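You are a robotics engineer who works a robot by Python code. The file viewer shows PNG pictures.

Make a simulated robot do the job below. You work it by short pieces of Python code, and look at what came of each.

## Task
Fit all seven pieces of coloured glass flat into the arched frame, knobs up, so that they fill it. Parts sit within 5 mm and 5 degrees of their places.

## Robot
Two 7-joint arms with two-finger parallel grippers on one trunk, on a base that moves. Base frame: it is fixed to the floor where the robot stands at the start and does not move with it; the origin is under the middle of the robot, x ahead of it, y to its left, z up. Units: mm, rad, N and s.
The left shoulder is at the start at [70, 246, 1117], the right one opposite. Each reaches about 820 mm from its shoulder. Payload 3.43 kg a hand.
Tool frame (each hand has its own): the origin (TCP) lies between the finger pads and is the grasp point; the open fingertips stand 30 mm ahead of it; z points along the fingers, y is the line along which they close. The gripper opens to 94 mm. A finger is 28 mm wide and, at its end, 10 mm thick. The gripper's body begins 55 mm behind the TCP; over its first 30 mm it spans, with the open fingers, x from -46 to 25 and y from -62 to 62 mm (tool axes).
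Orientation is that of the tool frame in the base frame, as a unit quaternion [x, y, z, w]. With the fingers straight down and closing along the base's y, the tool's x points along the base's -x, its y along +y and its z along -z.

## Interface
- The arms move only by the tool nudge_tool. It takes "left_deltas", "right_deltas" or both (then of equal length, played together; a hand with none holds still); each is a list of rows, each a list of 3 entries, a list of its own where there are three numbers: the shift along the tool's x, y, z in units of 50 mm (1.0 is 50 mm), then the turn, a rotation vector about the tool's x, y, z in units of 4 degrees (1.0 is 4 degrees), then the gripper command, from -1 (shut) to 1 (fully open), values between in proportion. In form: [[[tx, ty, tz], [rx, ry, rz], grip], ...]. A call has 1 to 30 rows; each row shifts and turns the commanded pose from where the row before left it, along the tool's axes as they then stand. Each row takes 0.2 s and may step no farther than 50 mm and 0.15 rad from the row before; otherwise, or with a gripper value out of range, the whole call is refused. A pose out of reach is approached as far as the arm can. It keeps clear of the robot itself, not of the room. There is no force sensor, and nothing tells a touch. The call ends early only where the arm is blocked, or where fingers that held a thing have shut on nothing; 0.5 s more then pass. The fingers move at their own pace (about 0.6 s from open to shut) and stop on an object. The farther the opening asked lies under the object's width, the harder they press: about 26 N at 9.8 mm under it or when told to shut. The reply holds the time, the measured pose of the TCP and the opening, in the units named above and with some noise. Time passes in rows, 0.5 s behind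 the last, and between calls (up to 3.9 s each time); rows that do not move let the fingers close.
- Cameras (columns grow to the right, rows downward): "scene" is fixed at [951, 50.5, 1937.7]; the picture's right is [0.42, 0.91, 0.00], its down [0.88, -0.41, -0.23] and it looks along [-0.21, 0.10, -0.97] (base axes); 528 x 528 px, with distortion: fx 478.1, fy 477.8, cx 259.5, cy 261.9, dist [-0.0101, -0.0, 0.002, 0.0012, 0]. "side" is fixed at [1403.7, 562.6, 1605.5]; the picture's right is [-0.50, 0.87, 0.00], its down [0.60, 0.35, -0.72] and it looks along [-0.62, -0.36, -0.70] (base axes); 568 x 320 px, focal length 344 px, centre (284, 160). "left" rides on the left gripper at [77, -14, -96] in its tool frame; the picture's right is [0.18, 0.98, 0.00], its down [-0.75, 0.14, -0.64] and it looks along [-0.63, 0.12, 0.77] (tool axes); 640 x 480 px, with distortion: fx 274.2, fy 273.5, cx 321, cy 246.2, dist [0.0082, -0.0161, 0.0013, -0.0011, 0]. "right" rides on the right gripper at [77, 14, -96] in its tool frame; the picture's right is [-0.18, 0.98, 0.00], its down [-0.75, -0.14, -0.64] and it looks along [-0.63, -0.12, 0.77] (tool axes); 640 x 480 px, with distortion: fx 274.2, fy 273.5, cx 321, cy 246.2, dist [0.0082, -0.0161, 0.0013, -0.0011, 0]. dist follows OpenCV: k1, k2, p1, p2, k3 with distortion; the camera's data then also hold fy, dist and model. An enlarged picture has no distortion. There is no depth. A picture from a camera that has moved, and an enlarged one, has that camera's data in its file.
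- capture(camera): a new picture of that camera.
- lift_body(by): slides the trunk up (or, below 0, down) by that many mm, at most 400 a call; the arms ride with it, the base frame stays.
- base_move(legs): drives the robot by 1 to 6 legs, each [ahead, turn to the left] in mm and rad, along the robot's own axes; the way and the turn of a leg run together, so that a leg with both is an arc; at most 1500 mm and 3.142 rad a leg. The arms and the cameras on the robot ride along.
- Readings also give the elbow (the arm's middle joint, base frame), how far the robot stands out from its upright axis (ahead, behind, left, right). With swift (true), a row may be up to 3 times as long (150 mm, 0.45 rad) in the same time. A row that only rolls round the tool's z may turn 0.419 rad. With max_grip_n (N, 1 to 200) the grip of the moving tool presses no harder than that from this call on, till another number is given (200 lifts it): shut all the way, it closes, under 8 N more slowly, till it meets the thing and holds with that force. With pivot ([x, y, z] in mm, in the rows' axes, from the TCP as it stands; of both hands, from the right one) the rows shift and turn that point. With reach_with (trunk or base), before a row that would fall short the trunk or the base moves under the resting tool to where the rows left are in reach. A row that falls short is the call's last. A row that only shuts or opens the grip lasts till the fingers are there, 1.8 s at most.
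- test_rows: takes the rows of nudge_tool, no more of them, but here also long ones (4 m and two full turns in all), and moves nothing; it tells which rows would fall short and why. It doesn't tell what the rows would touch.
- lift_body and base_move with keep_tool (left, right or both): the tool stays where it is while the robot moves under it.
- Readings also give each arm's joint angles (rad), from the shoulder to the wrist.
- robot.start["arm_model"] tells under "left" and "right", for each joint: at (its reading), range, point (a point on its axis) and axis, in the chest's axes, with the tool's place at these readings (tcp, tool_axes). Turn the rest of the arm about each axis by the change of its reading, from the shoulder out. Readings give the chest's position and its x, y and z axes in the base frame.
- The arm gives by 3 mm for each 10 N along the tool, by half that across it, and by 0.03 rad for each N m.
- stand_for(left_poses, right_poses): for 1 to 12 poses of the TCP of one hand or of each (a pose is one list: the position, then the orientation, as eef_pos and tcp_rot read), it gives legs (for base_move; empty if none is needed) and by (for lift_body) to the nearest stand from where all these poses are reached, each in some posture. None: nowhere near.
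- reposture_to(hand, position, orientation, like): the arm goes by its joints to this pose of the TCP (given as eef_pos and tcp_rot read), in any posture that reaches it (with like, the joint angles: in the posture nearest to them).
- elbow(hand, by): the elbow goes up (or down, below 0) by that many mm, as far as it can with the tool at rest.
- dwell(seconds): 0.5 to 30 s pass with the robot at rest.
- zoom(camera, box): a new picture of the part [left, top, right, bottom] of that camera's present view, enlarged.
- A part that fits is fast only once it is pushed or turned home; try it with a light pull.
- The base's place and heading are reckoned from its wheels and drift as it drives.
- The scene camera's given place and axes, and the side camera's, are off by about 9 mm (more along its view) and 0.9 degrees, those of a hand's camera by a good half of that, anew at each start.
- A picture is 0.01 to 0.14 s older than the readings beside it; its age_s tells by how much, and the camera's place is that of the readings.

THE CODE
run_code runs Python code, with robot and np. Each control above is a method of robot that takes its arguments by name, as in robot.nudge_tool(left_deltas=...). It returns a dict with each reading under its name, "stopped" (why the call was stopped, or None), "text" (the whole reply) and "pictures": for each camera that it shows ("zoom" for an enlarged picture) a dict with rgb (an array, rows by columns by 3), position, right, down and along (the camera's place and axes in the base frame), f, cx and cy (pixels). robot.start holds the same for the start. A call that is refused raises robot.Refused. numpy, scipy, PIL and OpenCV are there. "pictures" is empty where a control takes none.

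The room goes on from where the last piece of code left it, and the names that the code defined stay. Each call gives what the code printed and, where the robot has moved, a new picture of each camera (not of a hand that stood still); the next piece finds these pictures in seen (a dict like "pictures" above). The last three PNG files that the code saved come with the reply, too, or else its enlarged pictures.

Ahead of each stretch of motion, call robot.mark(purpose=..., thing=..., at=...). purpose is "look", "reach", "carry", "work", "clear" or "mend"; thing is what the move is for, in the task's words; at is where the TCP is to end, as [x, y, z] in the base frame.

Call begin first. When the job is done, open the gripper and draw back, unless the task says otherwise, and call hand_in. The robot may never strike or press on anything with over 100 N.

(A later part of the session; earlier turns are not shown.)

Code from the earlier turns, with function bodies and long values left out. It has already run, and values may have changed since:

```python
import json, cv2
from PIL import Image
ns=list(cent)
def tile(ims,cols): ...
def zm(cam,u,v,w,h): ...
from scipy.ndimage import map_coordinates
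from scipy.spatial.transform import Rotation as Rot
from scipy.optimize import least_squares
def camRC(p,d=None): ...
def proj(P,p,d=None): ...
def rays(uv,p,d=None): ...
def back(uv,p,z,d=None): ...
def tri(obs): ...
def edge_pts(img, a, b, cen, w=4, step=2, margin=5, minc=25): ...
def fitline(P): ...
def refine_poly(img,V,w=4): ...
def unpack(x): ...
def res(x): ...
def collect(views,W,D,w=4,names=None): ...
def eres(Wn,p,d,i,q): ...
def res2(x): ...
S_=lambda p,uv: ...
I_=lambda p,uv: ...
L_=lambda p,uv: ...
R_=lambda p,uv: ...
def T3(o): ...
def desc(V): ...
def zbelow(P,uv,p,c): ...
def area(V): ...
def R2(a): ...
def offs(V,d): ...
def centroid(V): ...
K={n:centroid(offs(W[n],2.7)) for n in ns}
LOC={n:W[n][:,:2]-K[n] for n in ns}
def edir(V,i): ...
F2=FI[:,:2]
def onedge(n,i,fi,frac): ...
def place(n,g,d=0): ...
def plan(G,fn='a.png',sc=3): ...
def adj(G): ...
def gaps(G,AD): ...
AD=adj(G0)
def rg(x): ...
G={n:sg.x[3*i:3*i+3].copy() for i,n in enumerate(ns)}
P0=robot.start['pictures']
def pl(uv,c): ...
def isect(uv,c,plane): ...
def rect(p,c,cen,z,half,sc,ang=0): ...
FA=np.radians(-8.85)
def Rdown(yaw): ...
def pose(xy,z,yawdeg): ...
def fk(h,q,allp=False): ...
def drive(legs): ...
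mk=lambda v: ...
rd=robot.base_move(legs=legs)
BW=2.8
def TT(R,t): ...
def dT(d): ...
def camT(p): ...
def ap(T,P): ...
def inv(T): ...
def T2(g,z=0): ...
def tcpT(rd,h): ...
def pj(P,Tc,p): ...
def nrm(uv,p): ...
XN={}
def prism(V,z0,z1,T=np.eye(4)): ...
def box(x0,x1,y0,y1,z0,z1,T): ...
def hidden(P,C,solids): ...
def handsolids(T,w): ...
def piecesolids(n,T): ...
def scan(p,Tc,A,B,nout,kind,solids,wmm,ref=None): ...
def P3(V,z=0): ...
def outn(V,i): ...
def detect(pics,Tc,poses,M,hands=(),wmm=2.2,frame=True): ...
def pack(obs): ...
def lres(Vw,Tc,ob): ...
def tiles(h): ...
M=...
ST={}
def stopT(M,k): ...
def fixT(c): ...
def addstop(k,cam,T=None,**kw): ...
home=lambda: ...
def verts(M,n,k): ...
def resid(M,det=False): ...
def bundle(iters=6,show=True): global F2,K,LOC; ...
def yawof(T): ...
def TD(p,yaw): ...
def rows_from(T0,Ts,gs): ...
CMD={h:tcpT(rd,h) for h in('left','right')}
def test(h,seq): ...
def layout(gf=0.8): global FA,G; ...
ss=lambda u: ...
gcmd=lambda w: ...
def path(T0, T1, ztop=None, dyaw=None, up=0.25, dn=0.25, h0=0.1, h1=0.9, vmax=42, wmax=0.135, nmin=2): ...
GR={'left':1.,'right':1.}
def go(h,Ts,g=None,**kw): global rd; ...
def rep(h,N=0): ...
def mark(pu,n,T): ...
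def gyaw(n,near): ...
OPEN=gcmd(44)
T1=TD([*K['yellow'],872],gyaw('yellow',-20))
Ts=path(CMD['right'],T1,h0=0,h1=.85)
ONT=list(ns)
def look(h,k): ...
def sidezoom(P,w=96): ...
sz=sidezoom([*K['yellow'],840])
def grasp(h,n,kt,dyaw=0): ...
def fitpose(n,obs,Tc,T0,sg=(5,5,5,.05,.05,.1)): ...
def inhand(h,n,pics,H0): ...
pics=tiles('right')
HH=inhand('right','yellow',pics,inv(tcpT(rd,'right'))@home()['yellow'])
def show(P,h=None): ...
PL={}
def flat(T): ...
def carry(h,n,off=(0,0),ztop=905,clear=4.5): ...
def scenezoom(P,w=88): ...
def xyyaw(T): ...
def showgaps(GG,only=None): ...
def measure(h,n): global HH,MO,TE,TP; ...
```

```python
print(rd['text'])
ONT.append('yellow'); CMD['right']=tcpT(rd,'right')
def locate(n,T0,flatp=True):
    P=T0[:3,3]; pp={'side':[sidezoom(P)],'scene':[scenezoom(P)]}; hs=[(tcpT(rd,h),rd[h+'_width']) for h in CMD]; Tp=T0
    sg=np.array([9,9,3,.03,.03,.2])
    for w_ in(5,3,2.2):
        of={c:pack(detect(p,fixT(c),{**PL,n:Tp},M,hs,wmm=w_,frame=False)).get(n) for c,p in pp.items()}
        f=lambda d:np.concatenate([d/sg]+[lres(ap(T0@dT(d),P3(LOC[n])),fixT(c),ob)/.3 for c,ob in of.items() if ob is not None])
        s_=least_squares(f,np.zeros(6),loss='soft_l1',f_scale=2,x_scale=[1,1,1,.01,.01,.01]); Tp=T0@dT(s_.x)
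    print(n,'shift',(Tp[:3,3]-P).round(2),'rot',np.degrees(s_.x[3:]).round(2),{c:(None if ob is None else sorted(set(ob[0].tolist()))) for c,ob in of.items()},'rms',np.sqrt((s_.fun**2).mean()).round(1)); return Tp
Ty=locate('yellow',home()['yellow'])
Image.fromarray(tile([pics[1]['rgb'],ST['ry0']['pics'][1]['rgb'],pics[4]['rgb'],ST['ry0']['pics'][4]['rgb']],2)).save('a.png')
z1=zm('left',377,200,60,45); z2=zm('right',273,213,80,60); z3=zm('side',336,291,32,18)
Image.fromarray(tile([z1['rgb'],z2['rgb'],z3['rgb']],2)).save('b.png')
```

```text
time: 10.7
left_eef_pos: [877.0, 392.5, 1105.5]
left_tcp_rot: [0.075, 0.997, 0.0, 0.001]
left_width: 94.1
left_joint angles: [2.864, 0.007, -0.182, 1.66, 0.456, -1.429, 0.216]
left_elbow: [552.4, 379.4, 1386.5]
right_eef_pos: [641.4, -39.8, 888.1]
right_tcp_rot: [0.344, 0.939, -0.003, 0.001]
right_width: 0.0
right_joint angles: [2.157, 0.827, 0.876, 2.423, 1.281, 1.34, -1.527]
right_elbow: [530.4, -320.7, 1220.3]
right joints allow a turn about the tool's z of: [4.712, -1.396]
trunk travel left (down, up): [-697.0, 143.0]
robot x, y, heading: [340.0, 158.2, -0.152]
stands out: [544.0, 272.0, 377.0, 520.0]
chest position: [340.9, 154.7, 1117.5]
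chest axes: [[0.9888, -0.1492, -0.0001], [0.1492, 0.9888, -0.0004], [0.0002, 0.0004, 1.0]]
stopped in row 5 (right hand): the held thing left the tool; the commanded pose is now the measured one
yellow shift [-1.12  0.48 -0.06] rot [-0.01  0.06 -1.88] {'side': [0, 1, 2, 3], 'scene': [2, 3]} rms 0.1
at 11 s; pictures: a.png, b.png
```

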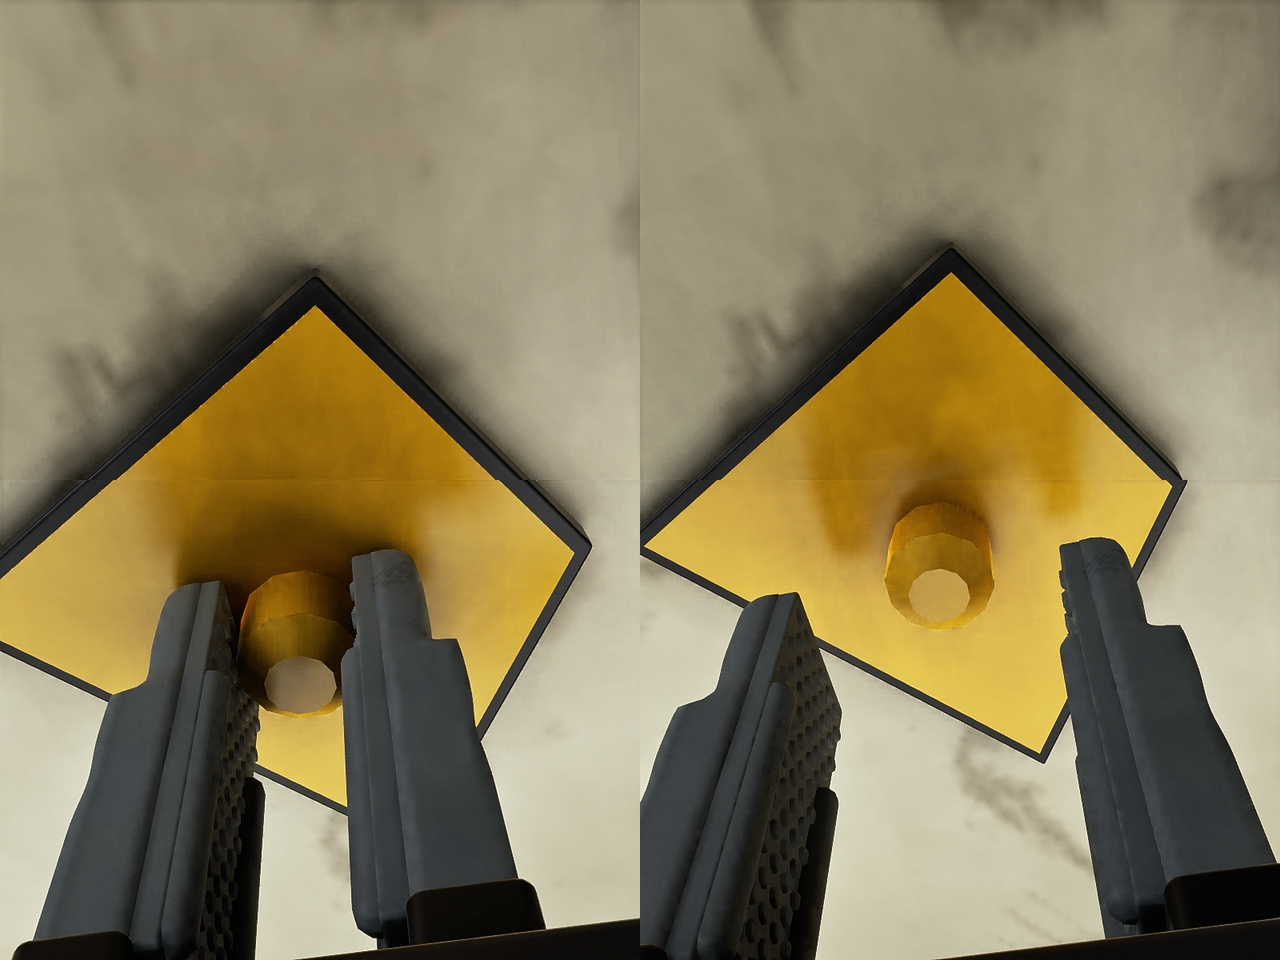

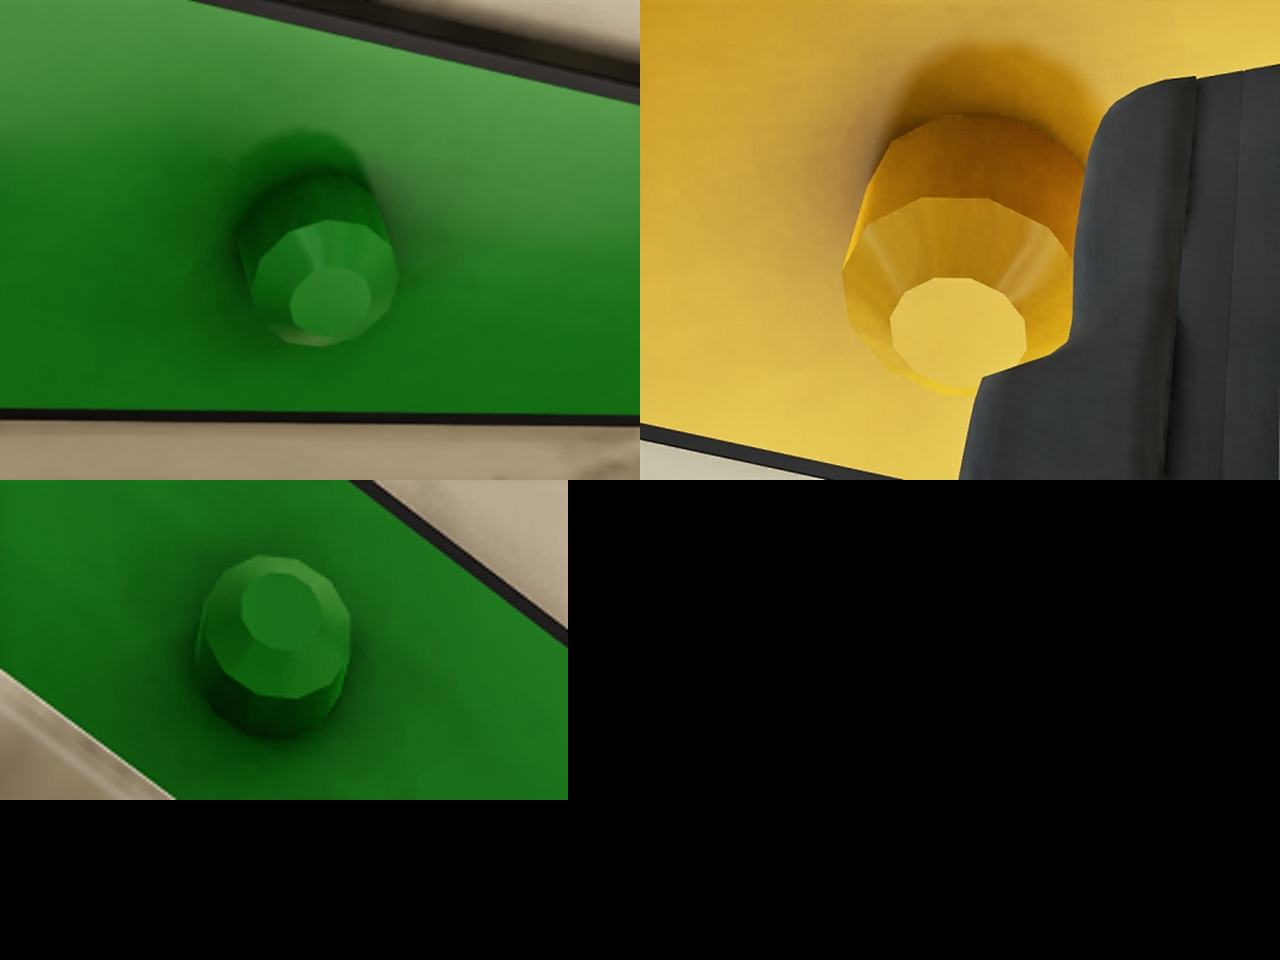

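```python
ONT.remove('yellow')
def go(h,Ts,g=None,**kw):
    global rd
    gs=[GR[h]]*len(Ts) if g is None else ([g]*len(Ts) if np.isscalar(g) else g)
    rd=robot.nudge_tool(**{h+'_deltas':rows_from(CMD[h],Ts,gs)},**kw); CMD[h]=Ts[-1].copy(); GR[h]=gs[-1]; rep(h,len(Ts))
    if rd['stopped']:
        CMD[h]=tcpT(rd,h); raise RuntimeError(rd['stopped'])
T1=TD(Ty[:3,3]+[0,0,32.6],gyaw('yellow',-20)+xyyaw(Ty)[2])
Ts=path(CMD['right'],T1,ztop=878,up=.5,dn=.5,h0=0,h1=.65,nmin=8)
print(np.array([[*T[:3,3],np.degrees(yawof(T))] for T in Ts]).round(1))
mark('mend','yellow',T1)
go('right',Ts+[T1],[OPEN]*len(Ts)+[-1],max_grip_n=200)
pics=tiles('right'); HH=inhand('right','yellow',pics,inv(tcpT(rd,'right'))@Ty)
print((tcpT(rd,'right')@HH)[:3,3]-Ty[:3,3]); Ty2=locate('yellow',Ty)
Image.fromarray(tile([sidezoom(Ty[:3,3],48)['rgb'],zm('right',312,215,107,80)['rgb']],2)).save('a.png')
```

```text
[[641.1 -43.1 886.8 -38.8]
 [640.5 -49.8 884.3 -36. ]
 [639.5 -59.4 881.2 -31.9]
 [638.6 -68.9 878.8 -27.9]
 [637.7 -78.5 877.3 -23.8]
 [637.5 -81.6 860.  -22.5]
 [637.5 -81.6 846.8 -22.5]
 [637.5 -81.6 840.2 -22.5]]
right rows 9 stopped None t 13.5 pos [638.  -81.7 839.7] err [ 0.55 -0.14 -0.49] rot err deg [ 0.09 -0.13  0.27] w 21.3 q [2.14, 0.927, 0.679, 2.417, 1.143, 1.232, -1.876] chest [340.8, 154.3, 1117.5] elbow [511.5, -343.0, 1201.9]
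yellow in hand [ 0.83  0.06 32.41] piece rotvec deg (world) [-1.66 -0.03 -0.09] edges [0, 1, 2, 3] rms 0.1
[-0.1190734   0.27711149 -0.30169918]
yellow shift [ 0.15  0.33 -0.03] rot [-0.05 -0.01  0.07] {'side': [0, 1, 2, 3], 'scene': [2, 3]} rms 0.1
at 14 s; pictures: scene, right, side, a.png
```

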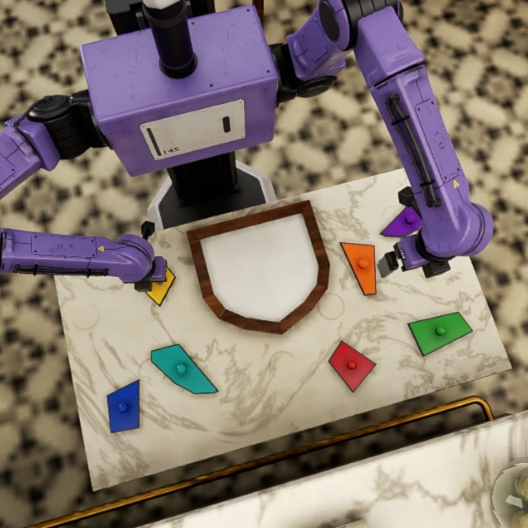

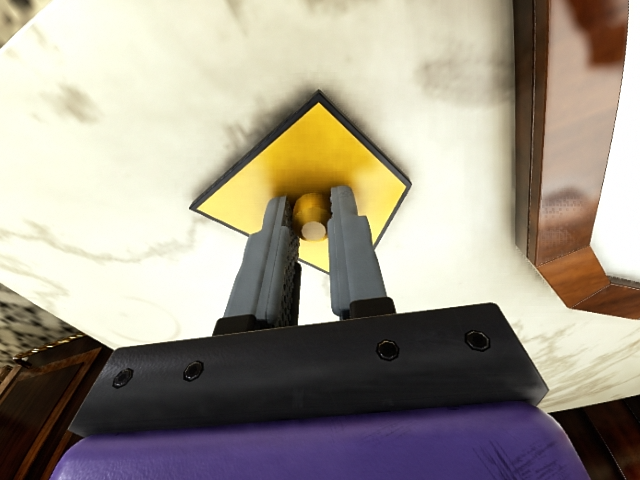

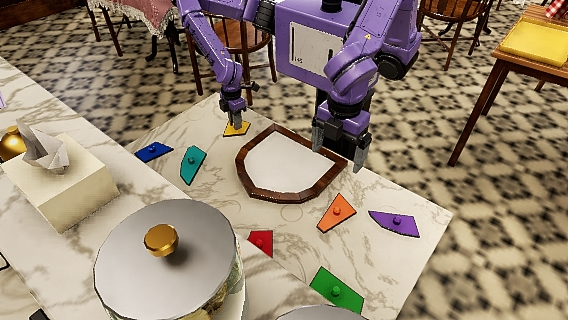

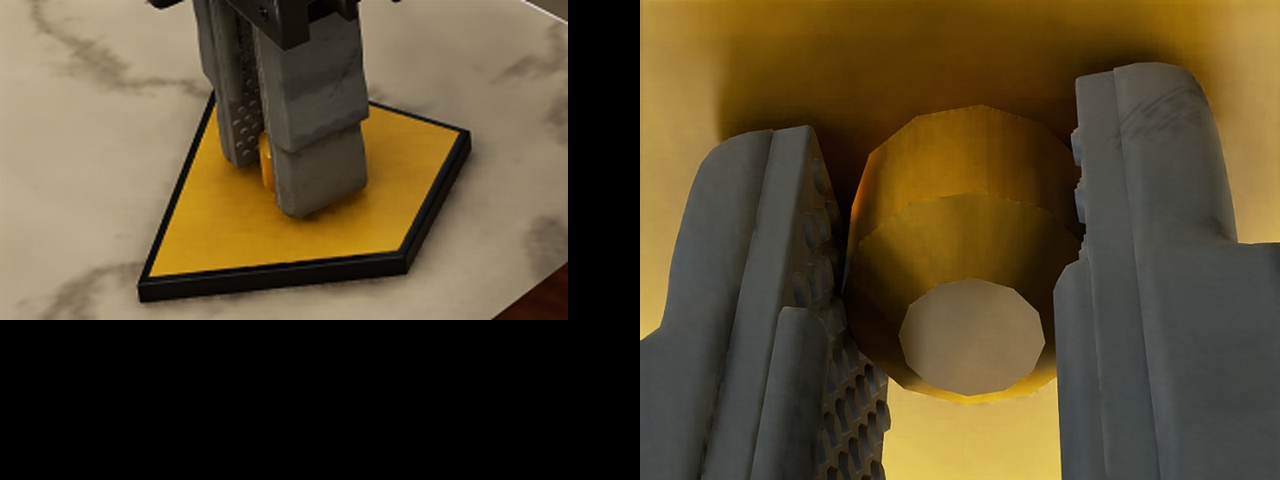

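```python
mark('carry','yellow',flat(T2(G['yellow'],M['zf'][0])@inv(HH)))
def shift(T,d): T=T.copy(); T[:3,3]+=d; return T
go('right',[shift(CMD['right'],[0,0,z_]) for z_ in(1.5,4.5,8,10)],-1)
pics=tiles('right'); HH=inhand('right','yellow',pics,HH)
Ty3=locate('yellow',tcpT(rd,'right')@HH); print(Ty3[:3,3]-Ty2[:3,3])
Image.fromarray(tile([sidezoom(Ty[:3,3],48)['rgb'],zm('right',312,215,107,80)['rgb']],2)).save('a.png')
```

```text
right rows 4 stopped None t 14.7 pos [638.3 -81.8 849.9] err [ 0.85 -0.24 -0.29] rot err deg [ 0.09 -0.13  0.27] w 21.3 q [2.171, 0.939, 0.684, 2.429, 1.169, 1.255, -1.897] chest [339.2, 156.2, 1116.9] elbow [504.9, -347.3, 1202.4]
yellow in hand [ 0.83  0.06 32.41] piece rotvec deg (world) [-1.66 -0.02 -0.09] edges [0, 1, 2, 3] rms 0.1
yellow shift [-0.13  0.28  0.42] rot [ 0.02  0.13 -0.16] {'side': [0, 1, 2, 3], 'scene': [2, 3]} rms 0.1
[-0.10419464  0.1258673  10.35779679]
at 15 s; pictures: scene, right, side, a.png
```

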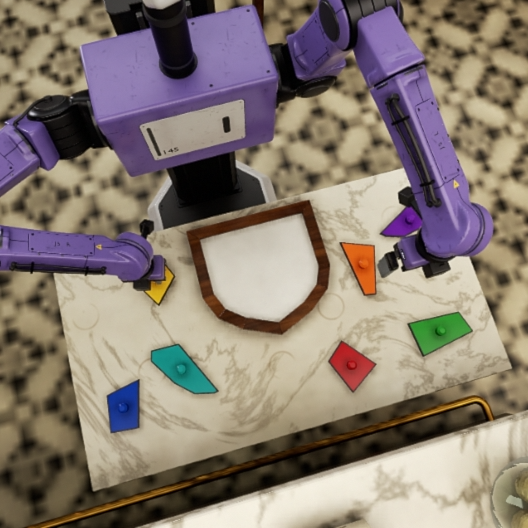

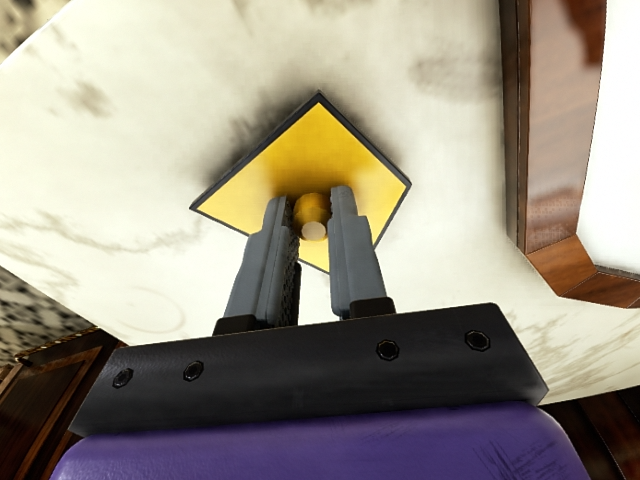

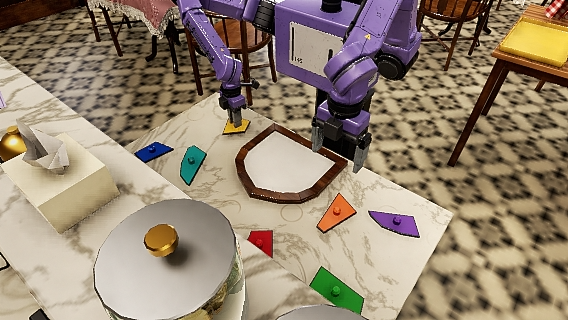

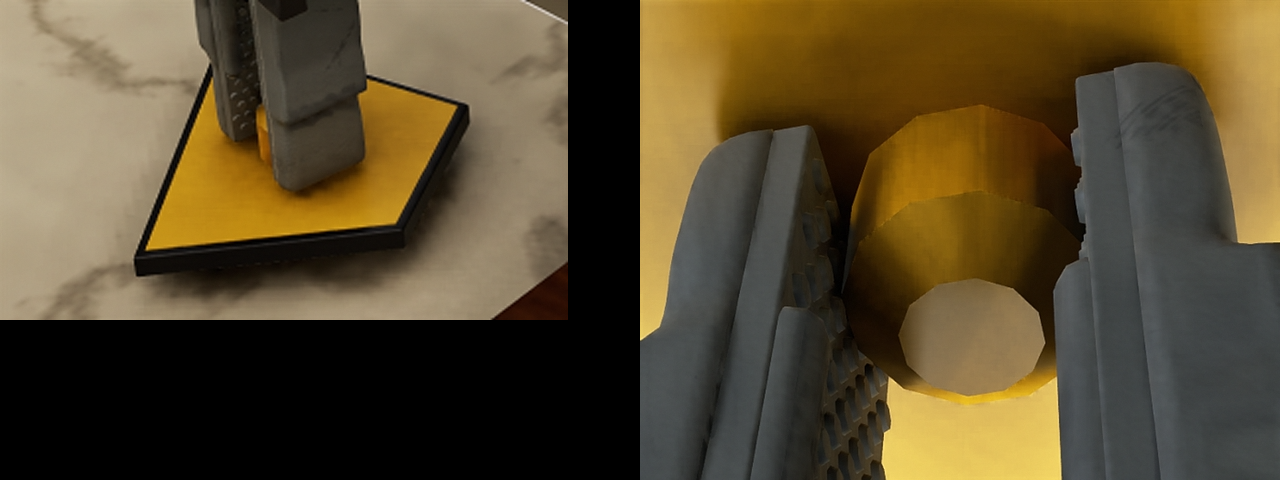

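```python
def path(T0,T1,ztop=None,dyaw=None,up=.25,dn=.25,h0=.1,h1=.9,vmax=42,wmax=.135,nmin=2,acc=.35,dec=.3):
    u=np.linspace(0,1,400); p0,p1=T0[:3,3],T1[:3,3]
    if dyaw is None: dyaw=(yawof(T1)-yawof(T0)+np.pi)%(2*np.pi)-np.pi
    s_=ss((u-h0)/(h1-h0))
    z=p0[2]+(p1[2]-p0[2])*ss(u) if ztop is None else p0[2]+(ztop-p0[2])*ss(u/up)+(p1[2]-ztop)*ss((u-1+dn)/dn)
    P=np.c_[p0[:2]+s_[:,None]*(p1-p0)[:2],z]
    c=np.r_[0,np.cumsum(np.maximum(np.linalg.norm(np.diff(P,axis=0),axis=1)/vmax,np.abs(dyaw)*np.diff(s_)/wmax)+1e-9)]
    for N in range(nmin,60):
        v=np.minimum(1,np.minimum(np.arange(1,N+1)*acc,np.arange(N,0,-1)*dec))
        if v.sum()>=c[-1]: break
    uu=np.interp(np.cumsum(v)/v.sum()*c[-1],c,u); R0=Rot.from_matrix(T0[:3,:3])
    rest=((Rot.from_euler('z',dyaw)*R0).inv()*Rot.from_matrix(T1[:3,:3])).as_rotvec()
    return [TT((Rot.from_euler('z',dyaw*np.interp(a_,u,s_))*R0*Rot.from_rotvec(rest*np.interp(a_,u,s_))).as_matrix(),[np.interp(a_,u,P[:,j]) for j in range(3)]) for a_ in uu]
def carry(h,n,off=(0,0),ztop=900,clear=4.5,up=.22,dn=.22,h0=.1,h1=.88):
    g=G[n].copy(); g[:2]+=R2(FA)@off
    T1=flat(T2(g,M['zf'][0]+7.2+clear)@inv(HH)); dy=yawof(T1)-yawof(CMD[h]); dy+=2*np.pi*np.round((G[n][2]-dy)/(2*np.pi))
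    Ts=path(CMD[h],T1,ztop=ztop,dyaw=dy,up=up,dn=dn,h0=h0,h1=h1,vmax=30,wmax=.142,acc=.18,dec=.25)
    t=robot.test_rows(**{h+'_deltas':rows_from(CMD[h],Ts,[-1]*len(Ts))})['text']; print(t)
    if 'every row' not in t: raise RuntimeError(t)
    if n in ONT: ONT.remove(n)
    mark('carry',n,flat(T2(G[n],M['zf'][0])@inv(HH))); go(h,Ts,-1)
carry('right','yellow',off=(1.5,0),ztop=880,h0=.04)
measure('right','yellow')
```

```text
every row is in reach
right rows 20 stopped None t 19.1 pos [653.2 193.8 866.3] err [-0.16  0.12  1.05] rot err deg [-0.07 -0.14  0.18] w 21.3 q [1.744, 0.042, 1.286, 1.913, 1.211, 1.492, 0.623] chest [339.7, 156.2, 1116.6] elbow [660.8, -124.0, 1159.1]
yellow in hand [ 0.8   0.07 32.39] piece rotvec deg (world) [-1.233e+02  6.000e-02 -9.000e-02] edges [0, 1, 2, 3] rms 0.2
  rms {'pri': (12, 0.7), 'FO': (8, 0.3), 'yellow': (16, 0.2), 'side': (8, 0.4), 'scene': (4, 0.3)} tcp corr [-0.3   0.19 -0.91] sd [0.12 0.11 0.1 ]
  off (frame axes) [1.09 0.12] yaw 0.18 top above rim 11.87 [11.6 12.  12.1 11.9]
  gaps [('yel-F', [2.0, 1.7])]
at 19 s; pictures: scene, right, side, a.png
```

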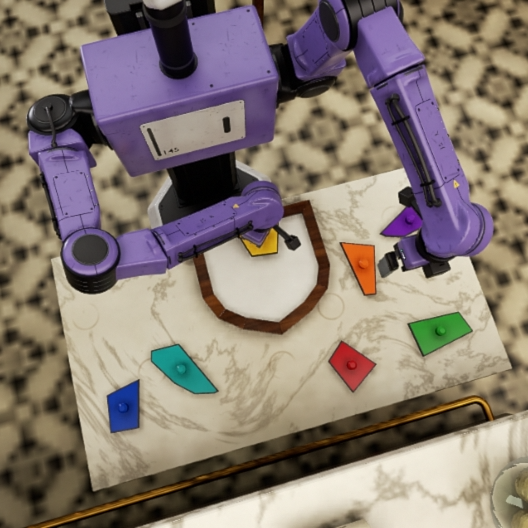

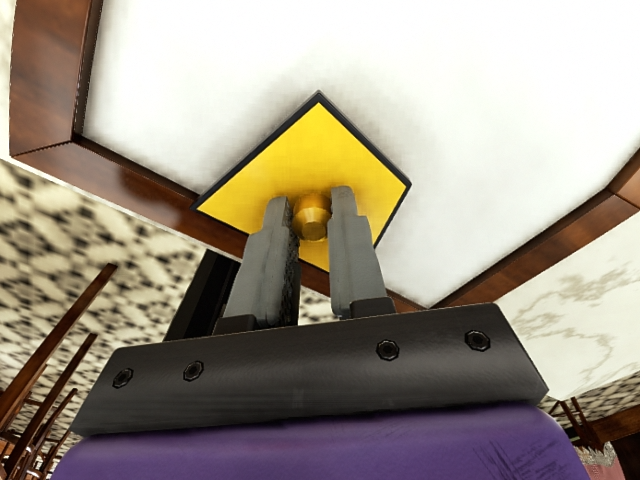

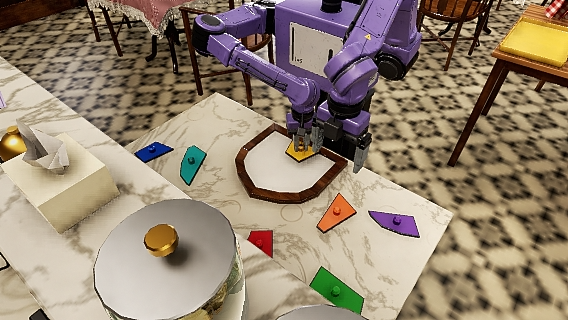

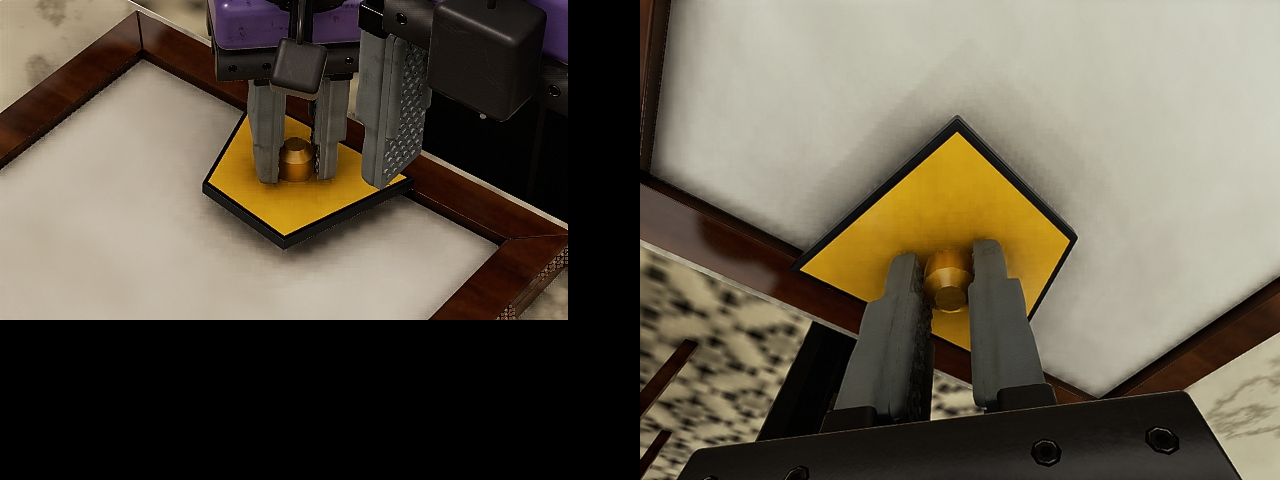

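```python
Tc=TE@XN['right']@dT(M['right']); V=P3(F2,M['zf'][0]-7); so=piecesolids('yellow',TP)+handsolids(TE,21.3)
for p in MO[2]:
    for i in(0,8,7):
        o=scan(p,Tc,V[i],V[(i+1)%9],-outn(V,i),'wood',so,3)
        if o:
            ob=pack([('F',i)+o])['F']; print(i,least_squares(lambda z:lres(P3(F2,M['zf'][0]+z[0]),Tc,ob),[-7.]).x)
p=sidezoom(TP[:3,3],48); g=p['rgb'].astype(float).mean(2); O=ap(TP,P3(offs(LOC['yellow'],BW)))
for i in(0,1):
    zs=np.arange(3,11,.05); pr=np.mean([map_coordinates(g,pj(O[i]+(O[i+1]-O[i])*f_-np.c_[0*zs,0*zs,zs],fixT('side'),p).T[::-1],order=1) for f_ in np.linspace(.5,.9,30)],0)
    print('thick',zs[np.argmax(pr>(pr.min()+pr[-30:].mean())/2)],pr[::10].round())
Image.fromarray(tile([p['rgb'],MO[2][0]['rgb']],2)).save('a.png')
```

```text
0 [-6.84692278]
7 [-7.20876753]
0 [-7.30010658]
8 [-7.52989811]
thick 7.149999999999985 [19. 19. 19. 19. 19. 19. 19. 18. 21. 30. 33. 32. 30. 30. 29. 29.]
thick 7.3499999999999845 [27. 27. 27. 27. 27. 27. 26. 25. 33. 51. 62. 61. 60. 62. 64. 66.]
at 19 s; pictures: a.png
```

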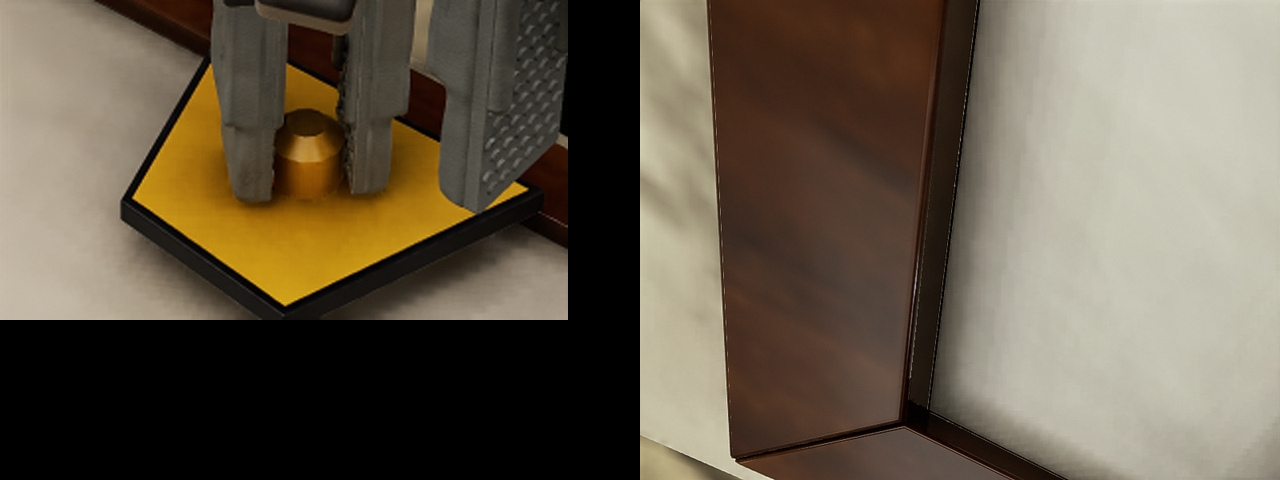

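```python
def lower(h,n,top=0.2,off=(0,0),prof=((.3,.5),(.65,.9),(.9,1),(1,1)),dyaw0=0):
    g=G[n].copy(); g[:2]+=R2(FA)@off; c=xyyaw(TP); dy=(g[2]+dyaw0-c[2]+np.pi)%(2*np.pi)-np.pi; d=g[:2]-c[:2]; dz=M['zf'][0]+top-TP[2,3]
    T0=CMD[h]; Ts=[TT(Rot.from_euler('z',dy*b_).as_matrix()@T0[:3,:3],T0[:3,3]+np.r_[d*b_,dz*a_]) for a_,b_ in prof]
    mark('carry',n,Ts[-1]); go(h,Ts,-1)
lower('right','yellow',prof=((.3,.2),(.65,.5),(.9,1),(1,1)))
measure('right','yellow')
```

```text
right rows 4 stopped None t 20.2 pos [653.5 193.7 854.5] err [ 1.24 -0.03  0.92] rot err deg [-0.22 -0.07 -0.21] w 21.3 q [1.724, 0.038, 1.265, 1.908, 1.192, 1.473, 0.641] chest [339.7, 156.2, 1116.6] elbow [660.9, -124.2, 1152.5]
yellow in hand [ 0.81  0.06 32.38] piece rotvec deg (world) [-1.2388e+02 -8.0000e-02 -2.0000e-02] edges [0, 1, 2, 3] rms 0.2
  rms {'pri': (12, 0.4), 'FO': (8, 0.3), 'yellow': (16, 0.2), 'side': (8, 0.2), 'scene': (4, 0.3)} tcp corr [-0.04 -0.32 -0.58] sd [0.12 0.11 0.1 ]
  off (frame axes) [ 1.67 -0.41] yaw -0.26 top above rim 0.4 [0.2 0.4 0.5 0.5]
  gaps [('yel-F', [2.2, 2.7])]
at 20 s; pictures: scene, right, side, a.png
```

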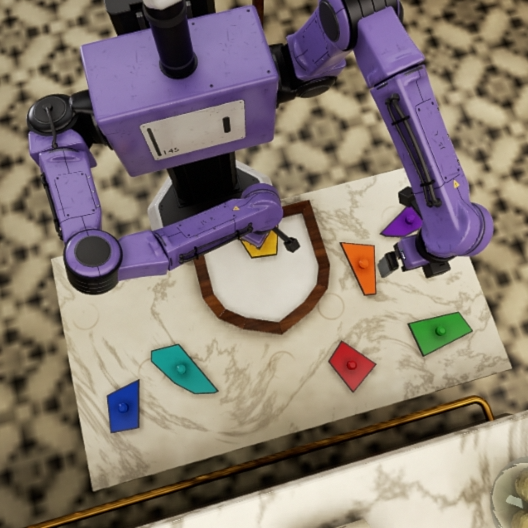

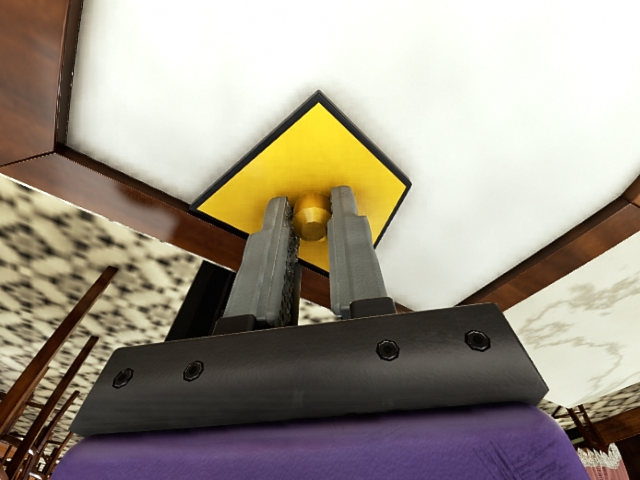

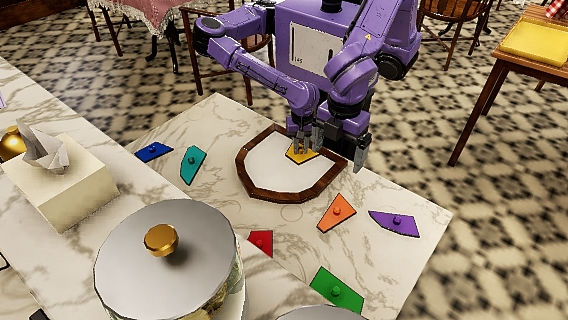

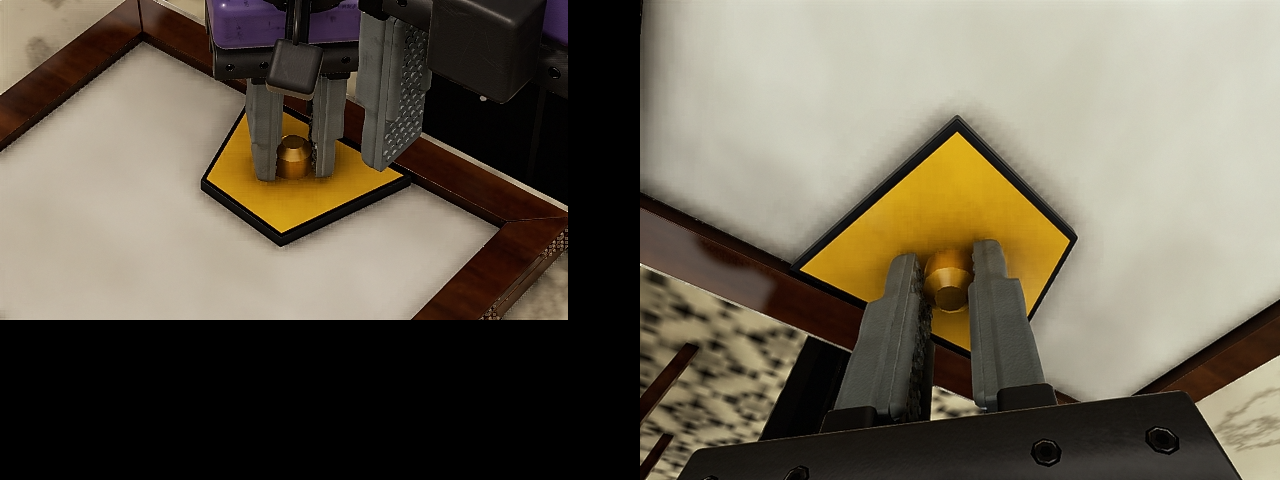

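```python
lower('right','yellow',top=0.3,off=(-.3,0),prof=((.5,.5),(1,1)))
measure('right','yellow')
```

```text
right rows 2 stopped None t 20.8 pos [650.5 193.1 853.7] err [ 0.12 -1.35  0.22] rot err deg [-0.07 -0.14 -0.11] w 21.3 q [1.723, 0.035, 1.267, 1.909, 1.192, 1.473, 0.639] chest [339.7, 156.3, 1116.6] elbow [659.2, -124.8, 1148.1]
yellow in hand [ 0.8   0.07 32.38] piece rotvec deg (world) [-1.2352e+02  7.0000e-02 -8.0000e-02] edges [0, 1, 2, 3] rms 0.2
  rms {'pri': (12, 0.6), 'FO': (8, 0.2), 'yellow': (16, 0.2), 'side': (8, 0.3), 'scene': (4, 0.3)} tcp corr [1.11 1.13 0.1 ] sd [0.12 0.11 0.09]
  off (frame axes) [-0.28  0.23] yaw 0.11 top above rim 0.27 [0.2 0.3 0.3 0.2]
  gaps [('yel-F', [0.6, 0.4])]
at 21 s; pictures: scene, side, a.png
```

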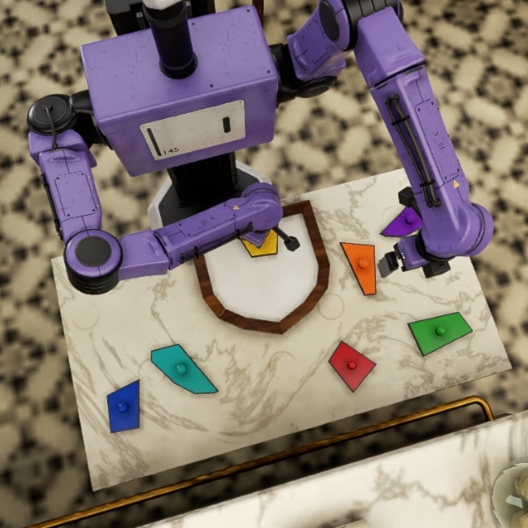

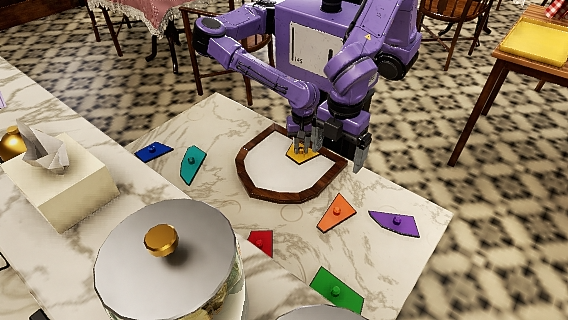

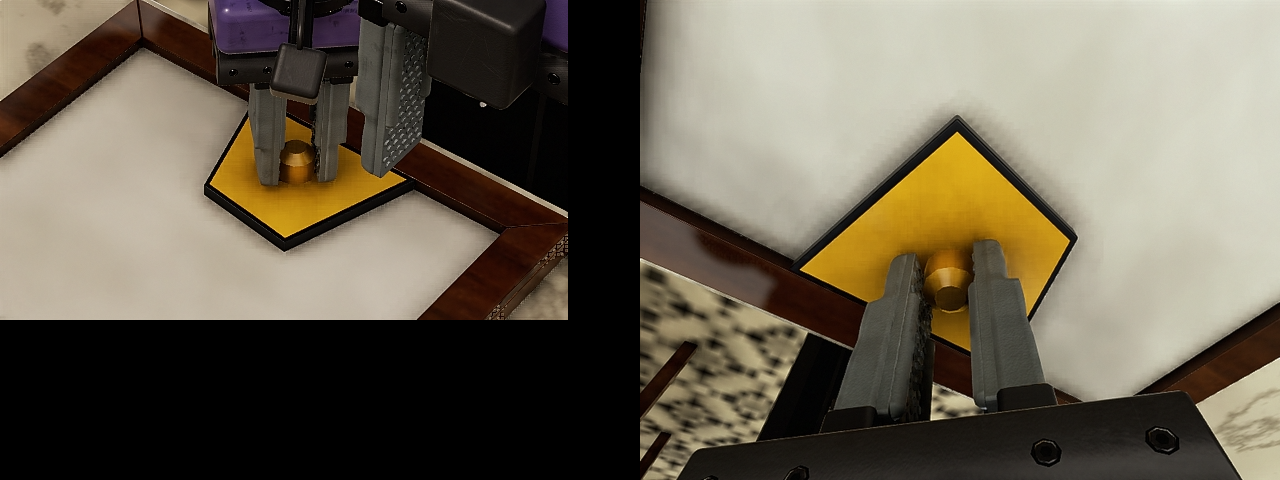

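```python
def release(h,n,rise=32):
    T0=CMD[h]; Ts=[T0]+[shift(T0,[0,0,rise*f_]) for f_ in(.2,.65,1)]
    mark('clear',n,Ts[-1]); go(h,Ts,OPEN); PL[n]=T2(xyyaw(TP),M['zf'][0])
def reach(h,n,near,ztop=895,up=.2,h0=0,h1=.86,dn=.28,close=True,z=33):
    y=gyaw(n,near); T1=TD([*K[n],M['zt'][0]+z],y); Ts=path(CMD[h],T1,ztop=ztop,up=up,dn=dn,h0=h0,h1=h1,dec=.22)
    t=robot.test_rows(**{h+'_deltas':rows_from(CMD[h],Ts,[OPEN]*len(Ts))})['text']; print(t)
    if 'every row' not in t: raise RuntimeError(t)
    gs=list(np.interp(np.arange(1,len(Ts)+1),[0,len(Ts)*.6],[GR[h],OPEN]))
    mark('reach',n,T1)
    if close: go(h,Ts+[T1],gs+[-1],max_grip_n=200)
    else: go(h,Ts,gs)
def recheck():
    for n in list(PL):
        T=locate(n,PL[n]); g=xyyaw(T); PL[n]=T2(g,M['zf'][0]); print('   off',(R2(-FA)@(g[:2]-G[n][:2])).round(2),np.degrees((g[2]-G[n][2]+np.pi)%(2*np.pi)-np.pi).round(2))
    showgaps({m:xyyaw(PL[m]) for m in PL})
release('right','yellow')
reach('right','teal',-134)
HH=inhand('right','teal',tiles('right'),inv(tcpT(rd,'right'))@home()['teal'])
recheck(); show([*K['teal'],830],'right')
```

```text
right rows 4 stopped None t 22.3 pos [649.2 193.  884.3] err [-1.18 -1.45 -1.18] rot err deg [-0.07 -0.14 -0.  ] w 44.2 q [1.775, 0.058, 1.321, 1.937, 1.236, 1.522, 0.614] chest [339.4, 156.3, 1116.5] elbow [657.4, -130.0, 1165.8]
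every row is in reach
right rows 14 stopped None t 25.8 pos [ 863.1 -102.7  842.6] err [ 1.56 -1.57  1.96] rot err deg [0.   0.   0.17] w 21.3 q [1.758, 0.599, 1.073, 1.504, 1.36, 1.415, -0.527] chest [339.5, 156.2, 1116.6] elbow [600.5, -279.9, 1149.8]
teal in hand [-0.28  0.07 34.22] piece rotvec deg (world) [ 0.01 -0.44  0.05] edges [0, 1, 3, 4] rms 0.2
yellow shift [-0.09  0.16  0.29] rot [-0.03 -0.12  0.01] {'side': [0, 1, 2, 3], 'scene': [0, 1, 2, 3]} rms 0.2
   off [-0.4   0.37] 0.12
  gaps [('yel-F', [0.5, 0.3])]
at 26 s; pictures: scene, right, side, a.png
```

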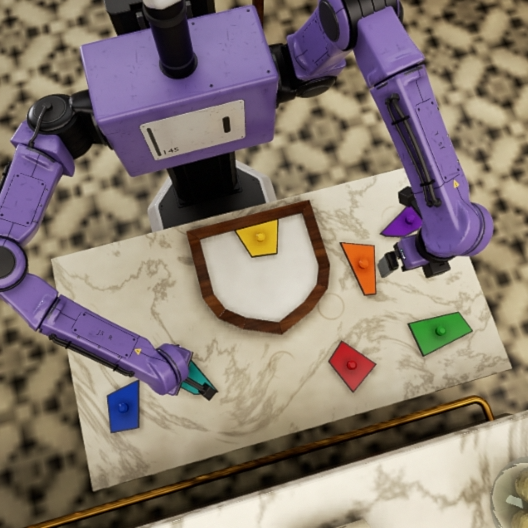

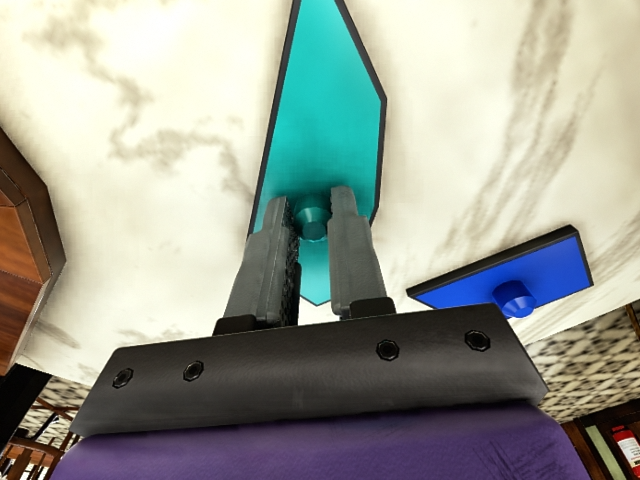

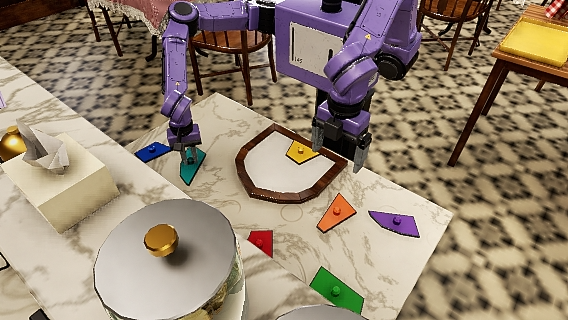

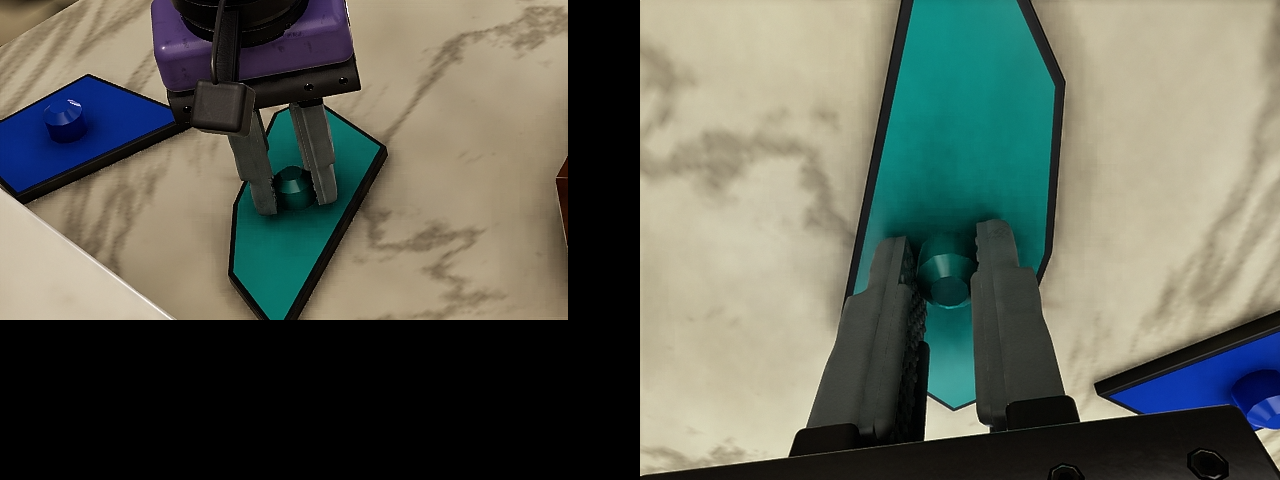

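```python
carry('right','teal',off=(-1.0,-.6),ztop=885)
measure('right','teal')
```

```text
every row is in reach
right rows 16 stopped None t 29.5 pos [806.  204.7 869.6] err [ 0.88 -1.01  2.53] rot err deg [ 0.05  0.1  -0.04] w 21.0 q [1.749, -0.112, 1.199, 1.309, 1.431, 1.482, -1.44] chest [339.8, 156.3, 1116.6] elbow [659.9, -79.2, 1153.1]
teal in hand [-2.800e-01  3.000e-02  3.421e+01] piece rotvec deg (world) [ 8.001e+01 -6.000e-02 -3.600e-01] edges [0, 1, 3, 4] rms 0.2
  rms {'pri': (12, 1.1), 'yellow': (8, 0.6), 'teal': (12, 0.7), 'FO': (8, 0.1), 'red': (6, 0.5), 'side': (14, 0.5), 'scene': (6, 0.3)} tcp corr [-0.13  0.15 -2.06] sd [0.09 0.09 0.08]
  off (frame axes) [ 0.17 -1.44] yaw -0.04 top above rim 12.59 [12.4 12.6 12.9 12.8 12.7 12.5 12.4]
  gaps [('tea-F', [2.4, 2.3]), ('tea-F', [1.9, 2.2]), ('tea-F', [1.6, 1.4]), ('tea-F', [1.0, 1.3]), ('tea-F', [0.2, 0.2])]
at 29 s; pictures: scene, right, side, a.png
```

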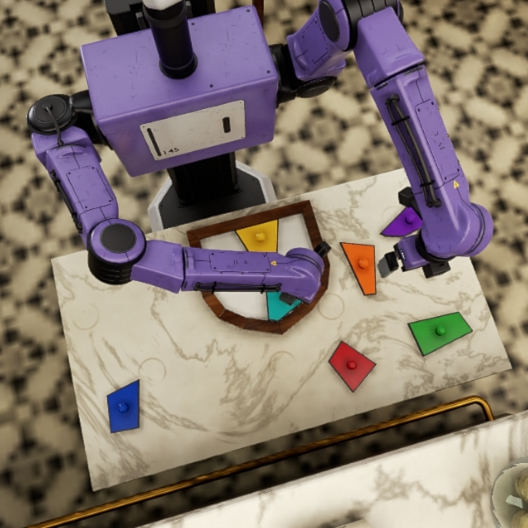

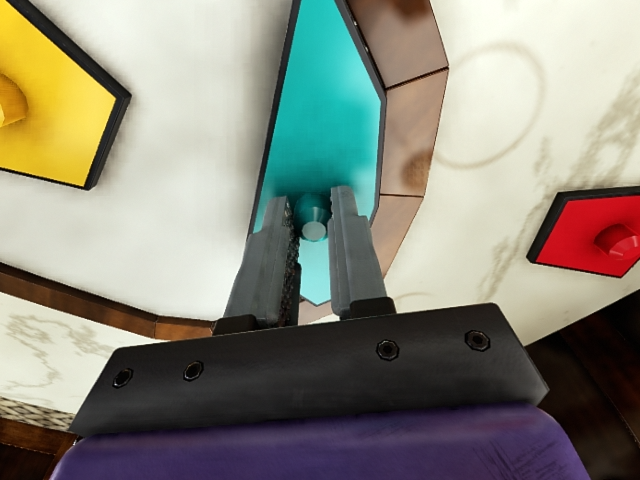

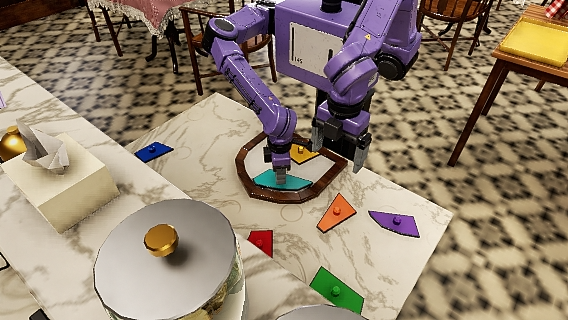

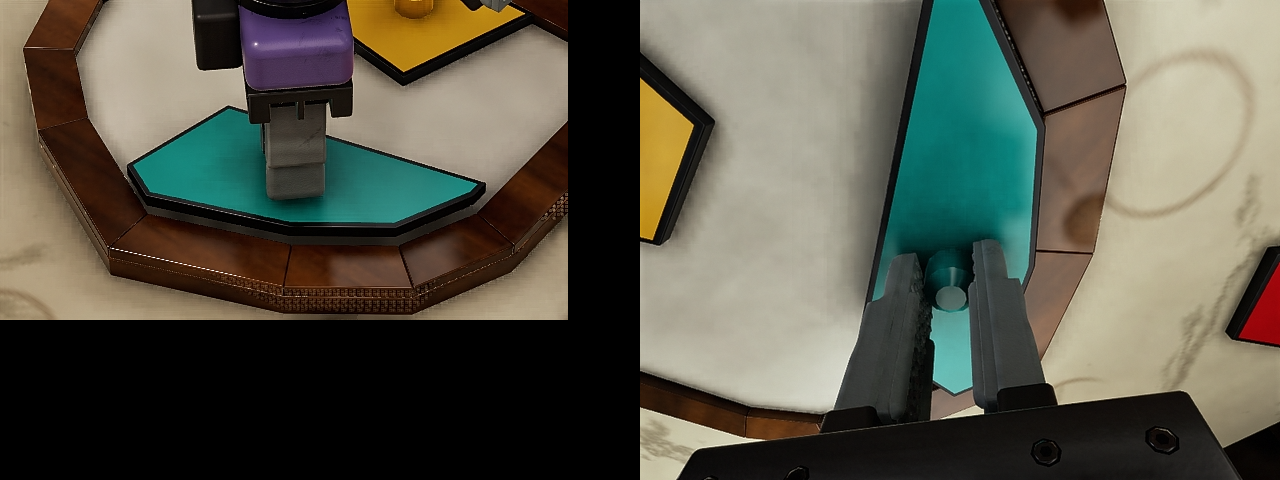

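```python
lower('right','teal',top=0.5,off=(-1.4,0),dyaw0=np.radians(.15),prof=((.25,.7),(.6,1),(.88,1),(1,1)))
measure('right','teal')
```

```text
right rows 4 stopped None t 30.6 pos [803.8 206.1 855.3] err [ 0.   -1.28  0.33] rot err deg [0.   0.   0.17] w 21.0 q [1.726, -0.122, 1.187, 1.297, 1.421, 1.464, -1.436] chest [339.7, 156.3, 1116.6] elbow [661.6, -77.5, 1149.1]
teal in hand [-2.800e-01  2.000e-02  3.423e+01] piece rotvec deg (world) [80.41 -0.1  -0.57] edges [0, 1, 3, 4] rms 0.2
  rms {'pri': (12, 0.6), 'yellow': (8, 0.6), 'teal': (12, 0.8), 'FO': (10, 0.3), 'red': (4, 0.9), 'side': (14, 0.5), 'scene': (6, 0.6)} tcp corr [1.46 0.28 0.05] sd [0.09 0.07 0.07]
  off (frame axes) [-0.64 -0.05] yaw 0.37 top above rim 0.44 [0.3 0.4 0.6 0.6 0.5 0.4 0.3]
  gaps [('tea-F', [1.4, 1.2]), ('tea-F', [1.5, 1.5]), ('tea-F', [1.7, 1.2]), ('tea-F', [1.2, 1.0]), ('tea-F', [1.4, 1.2])]
at 31 s; pictures: scene, right, side, a.png
```

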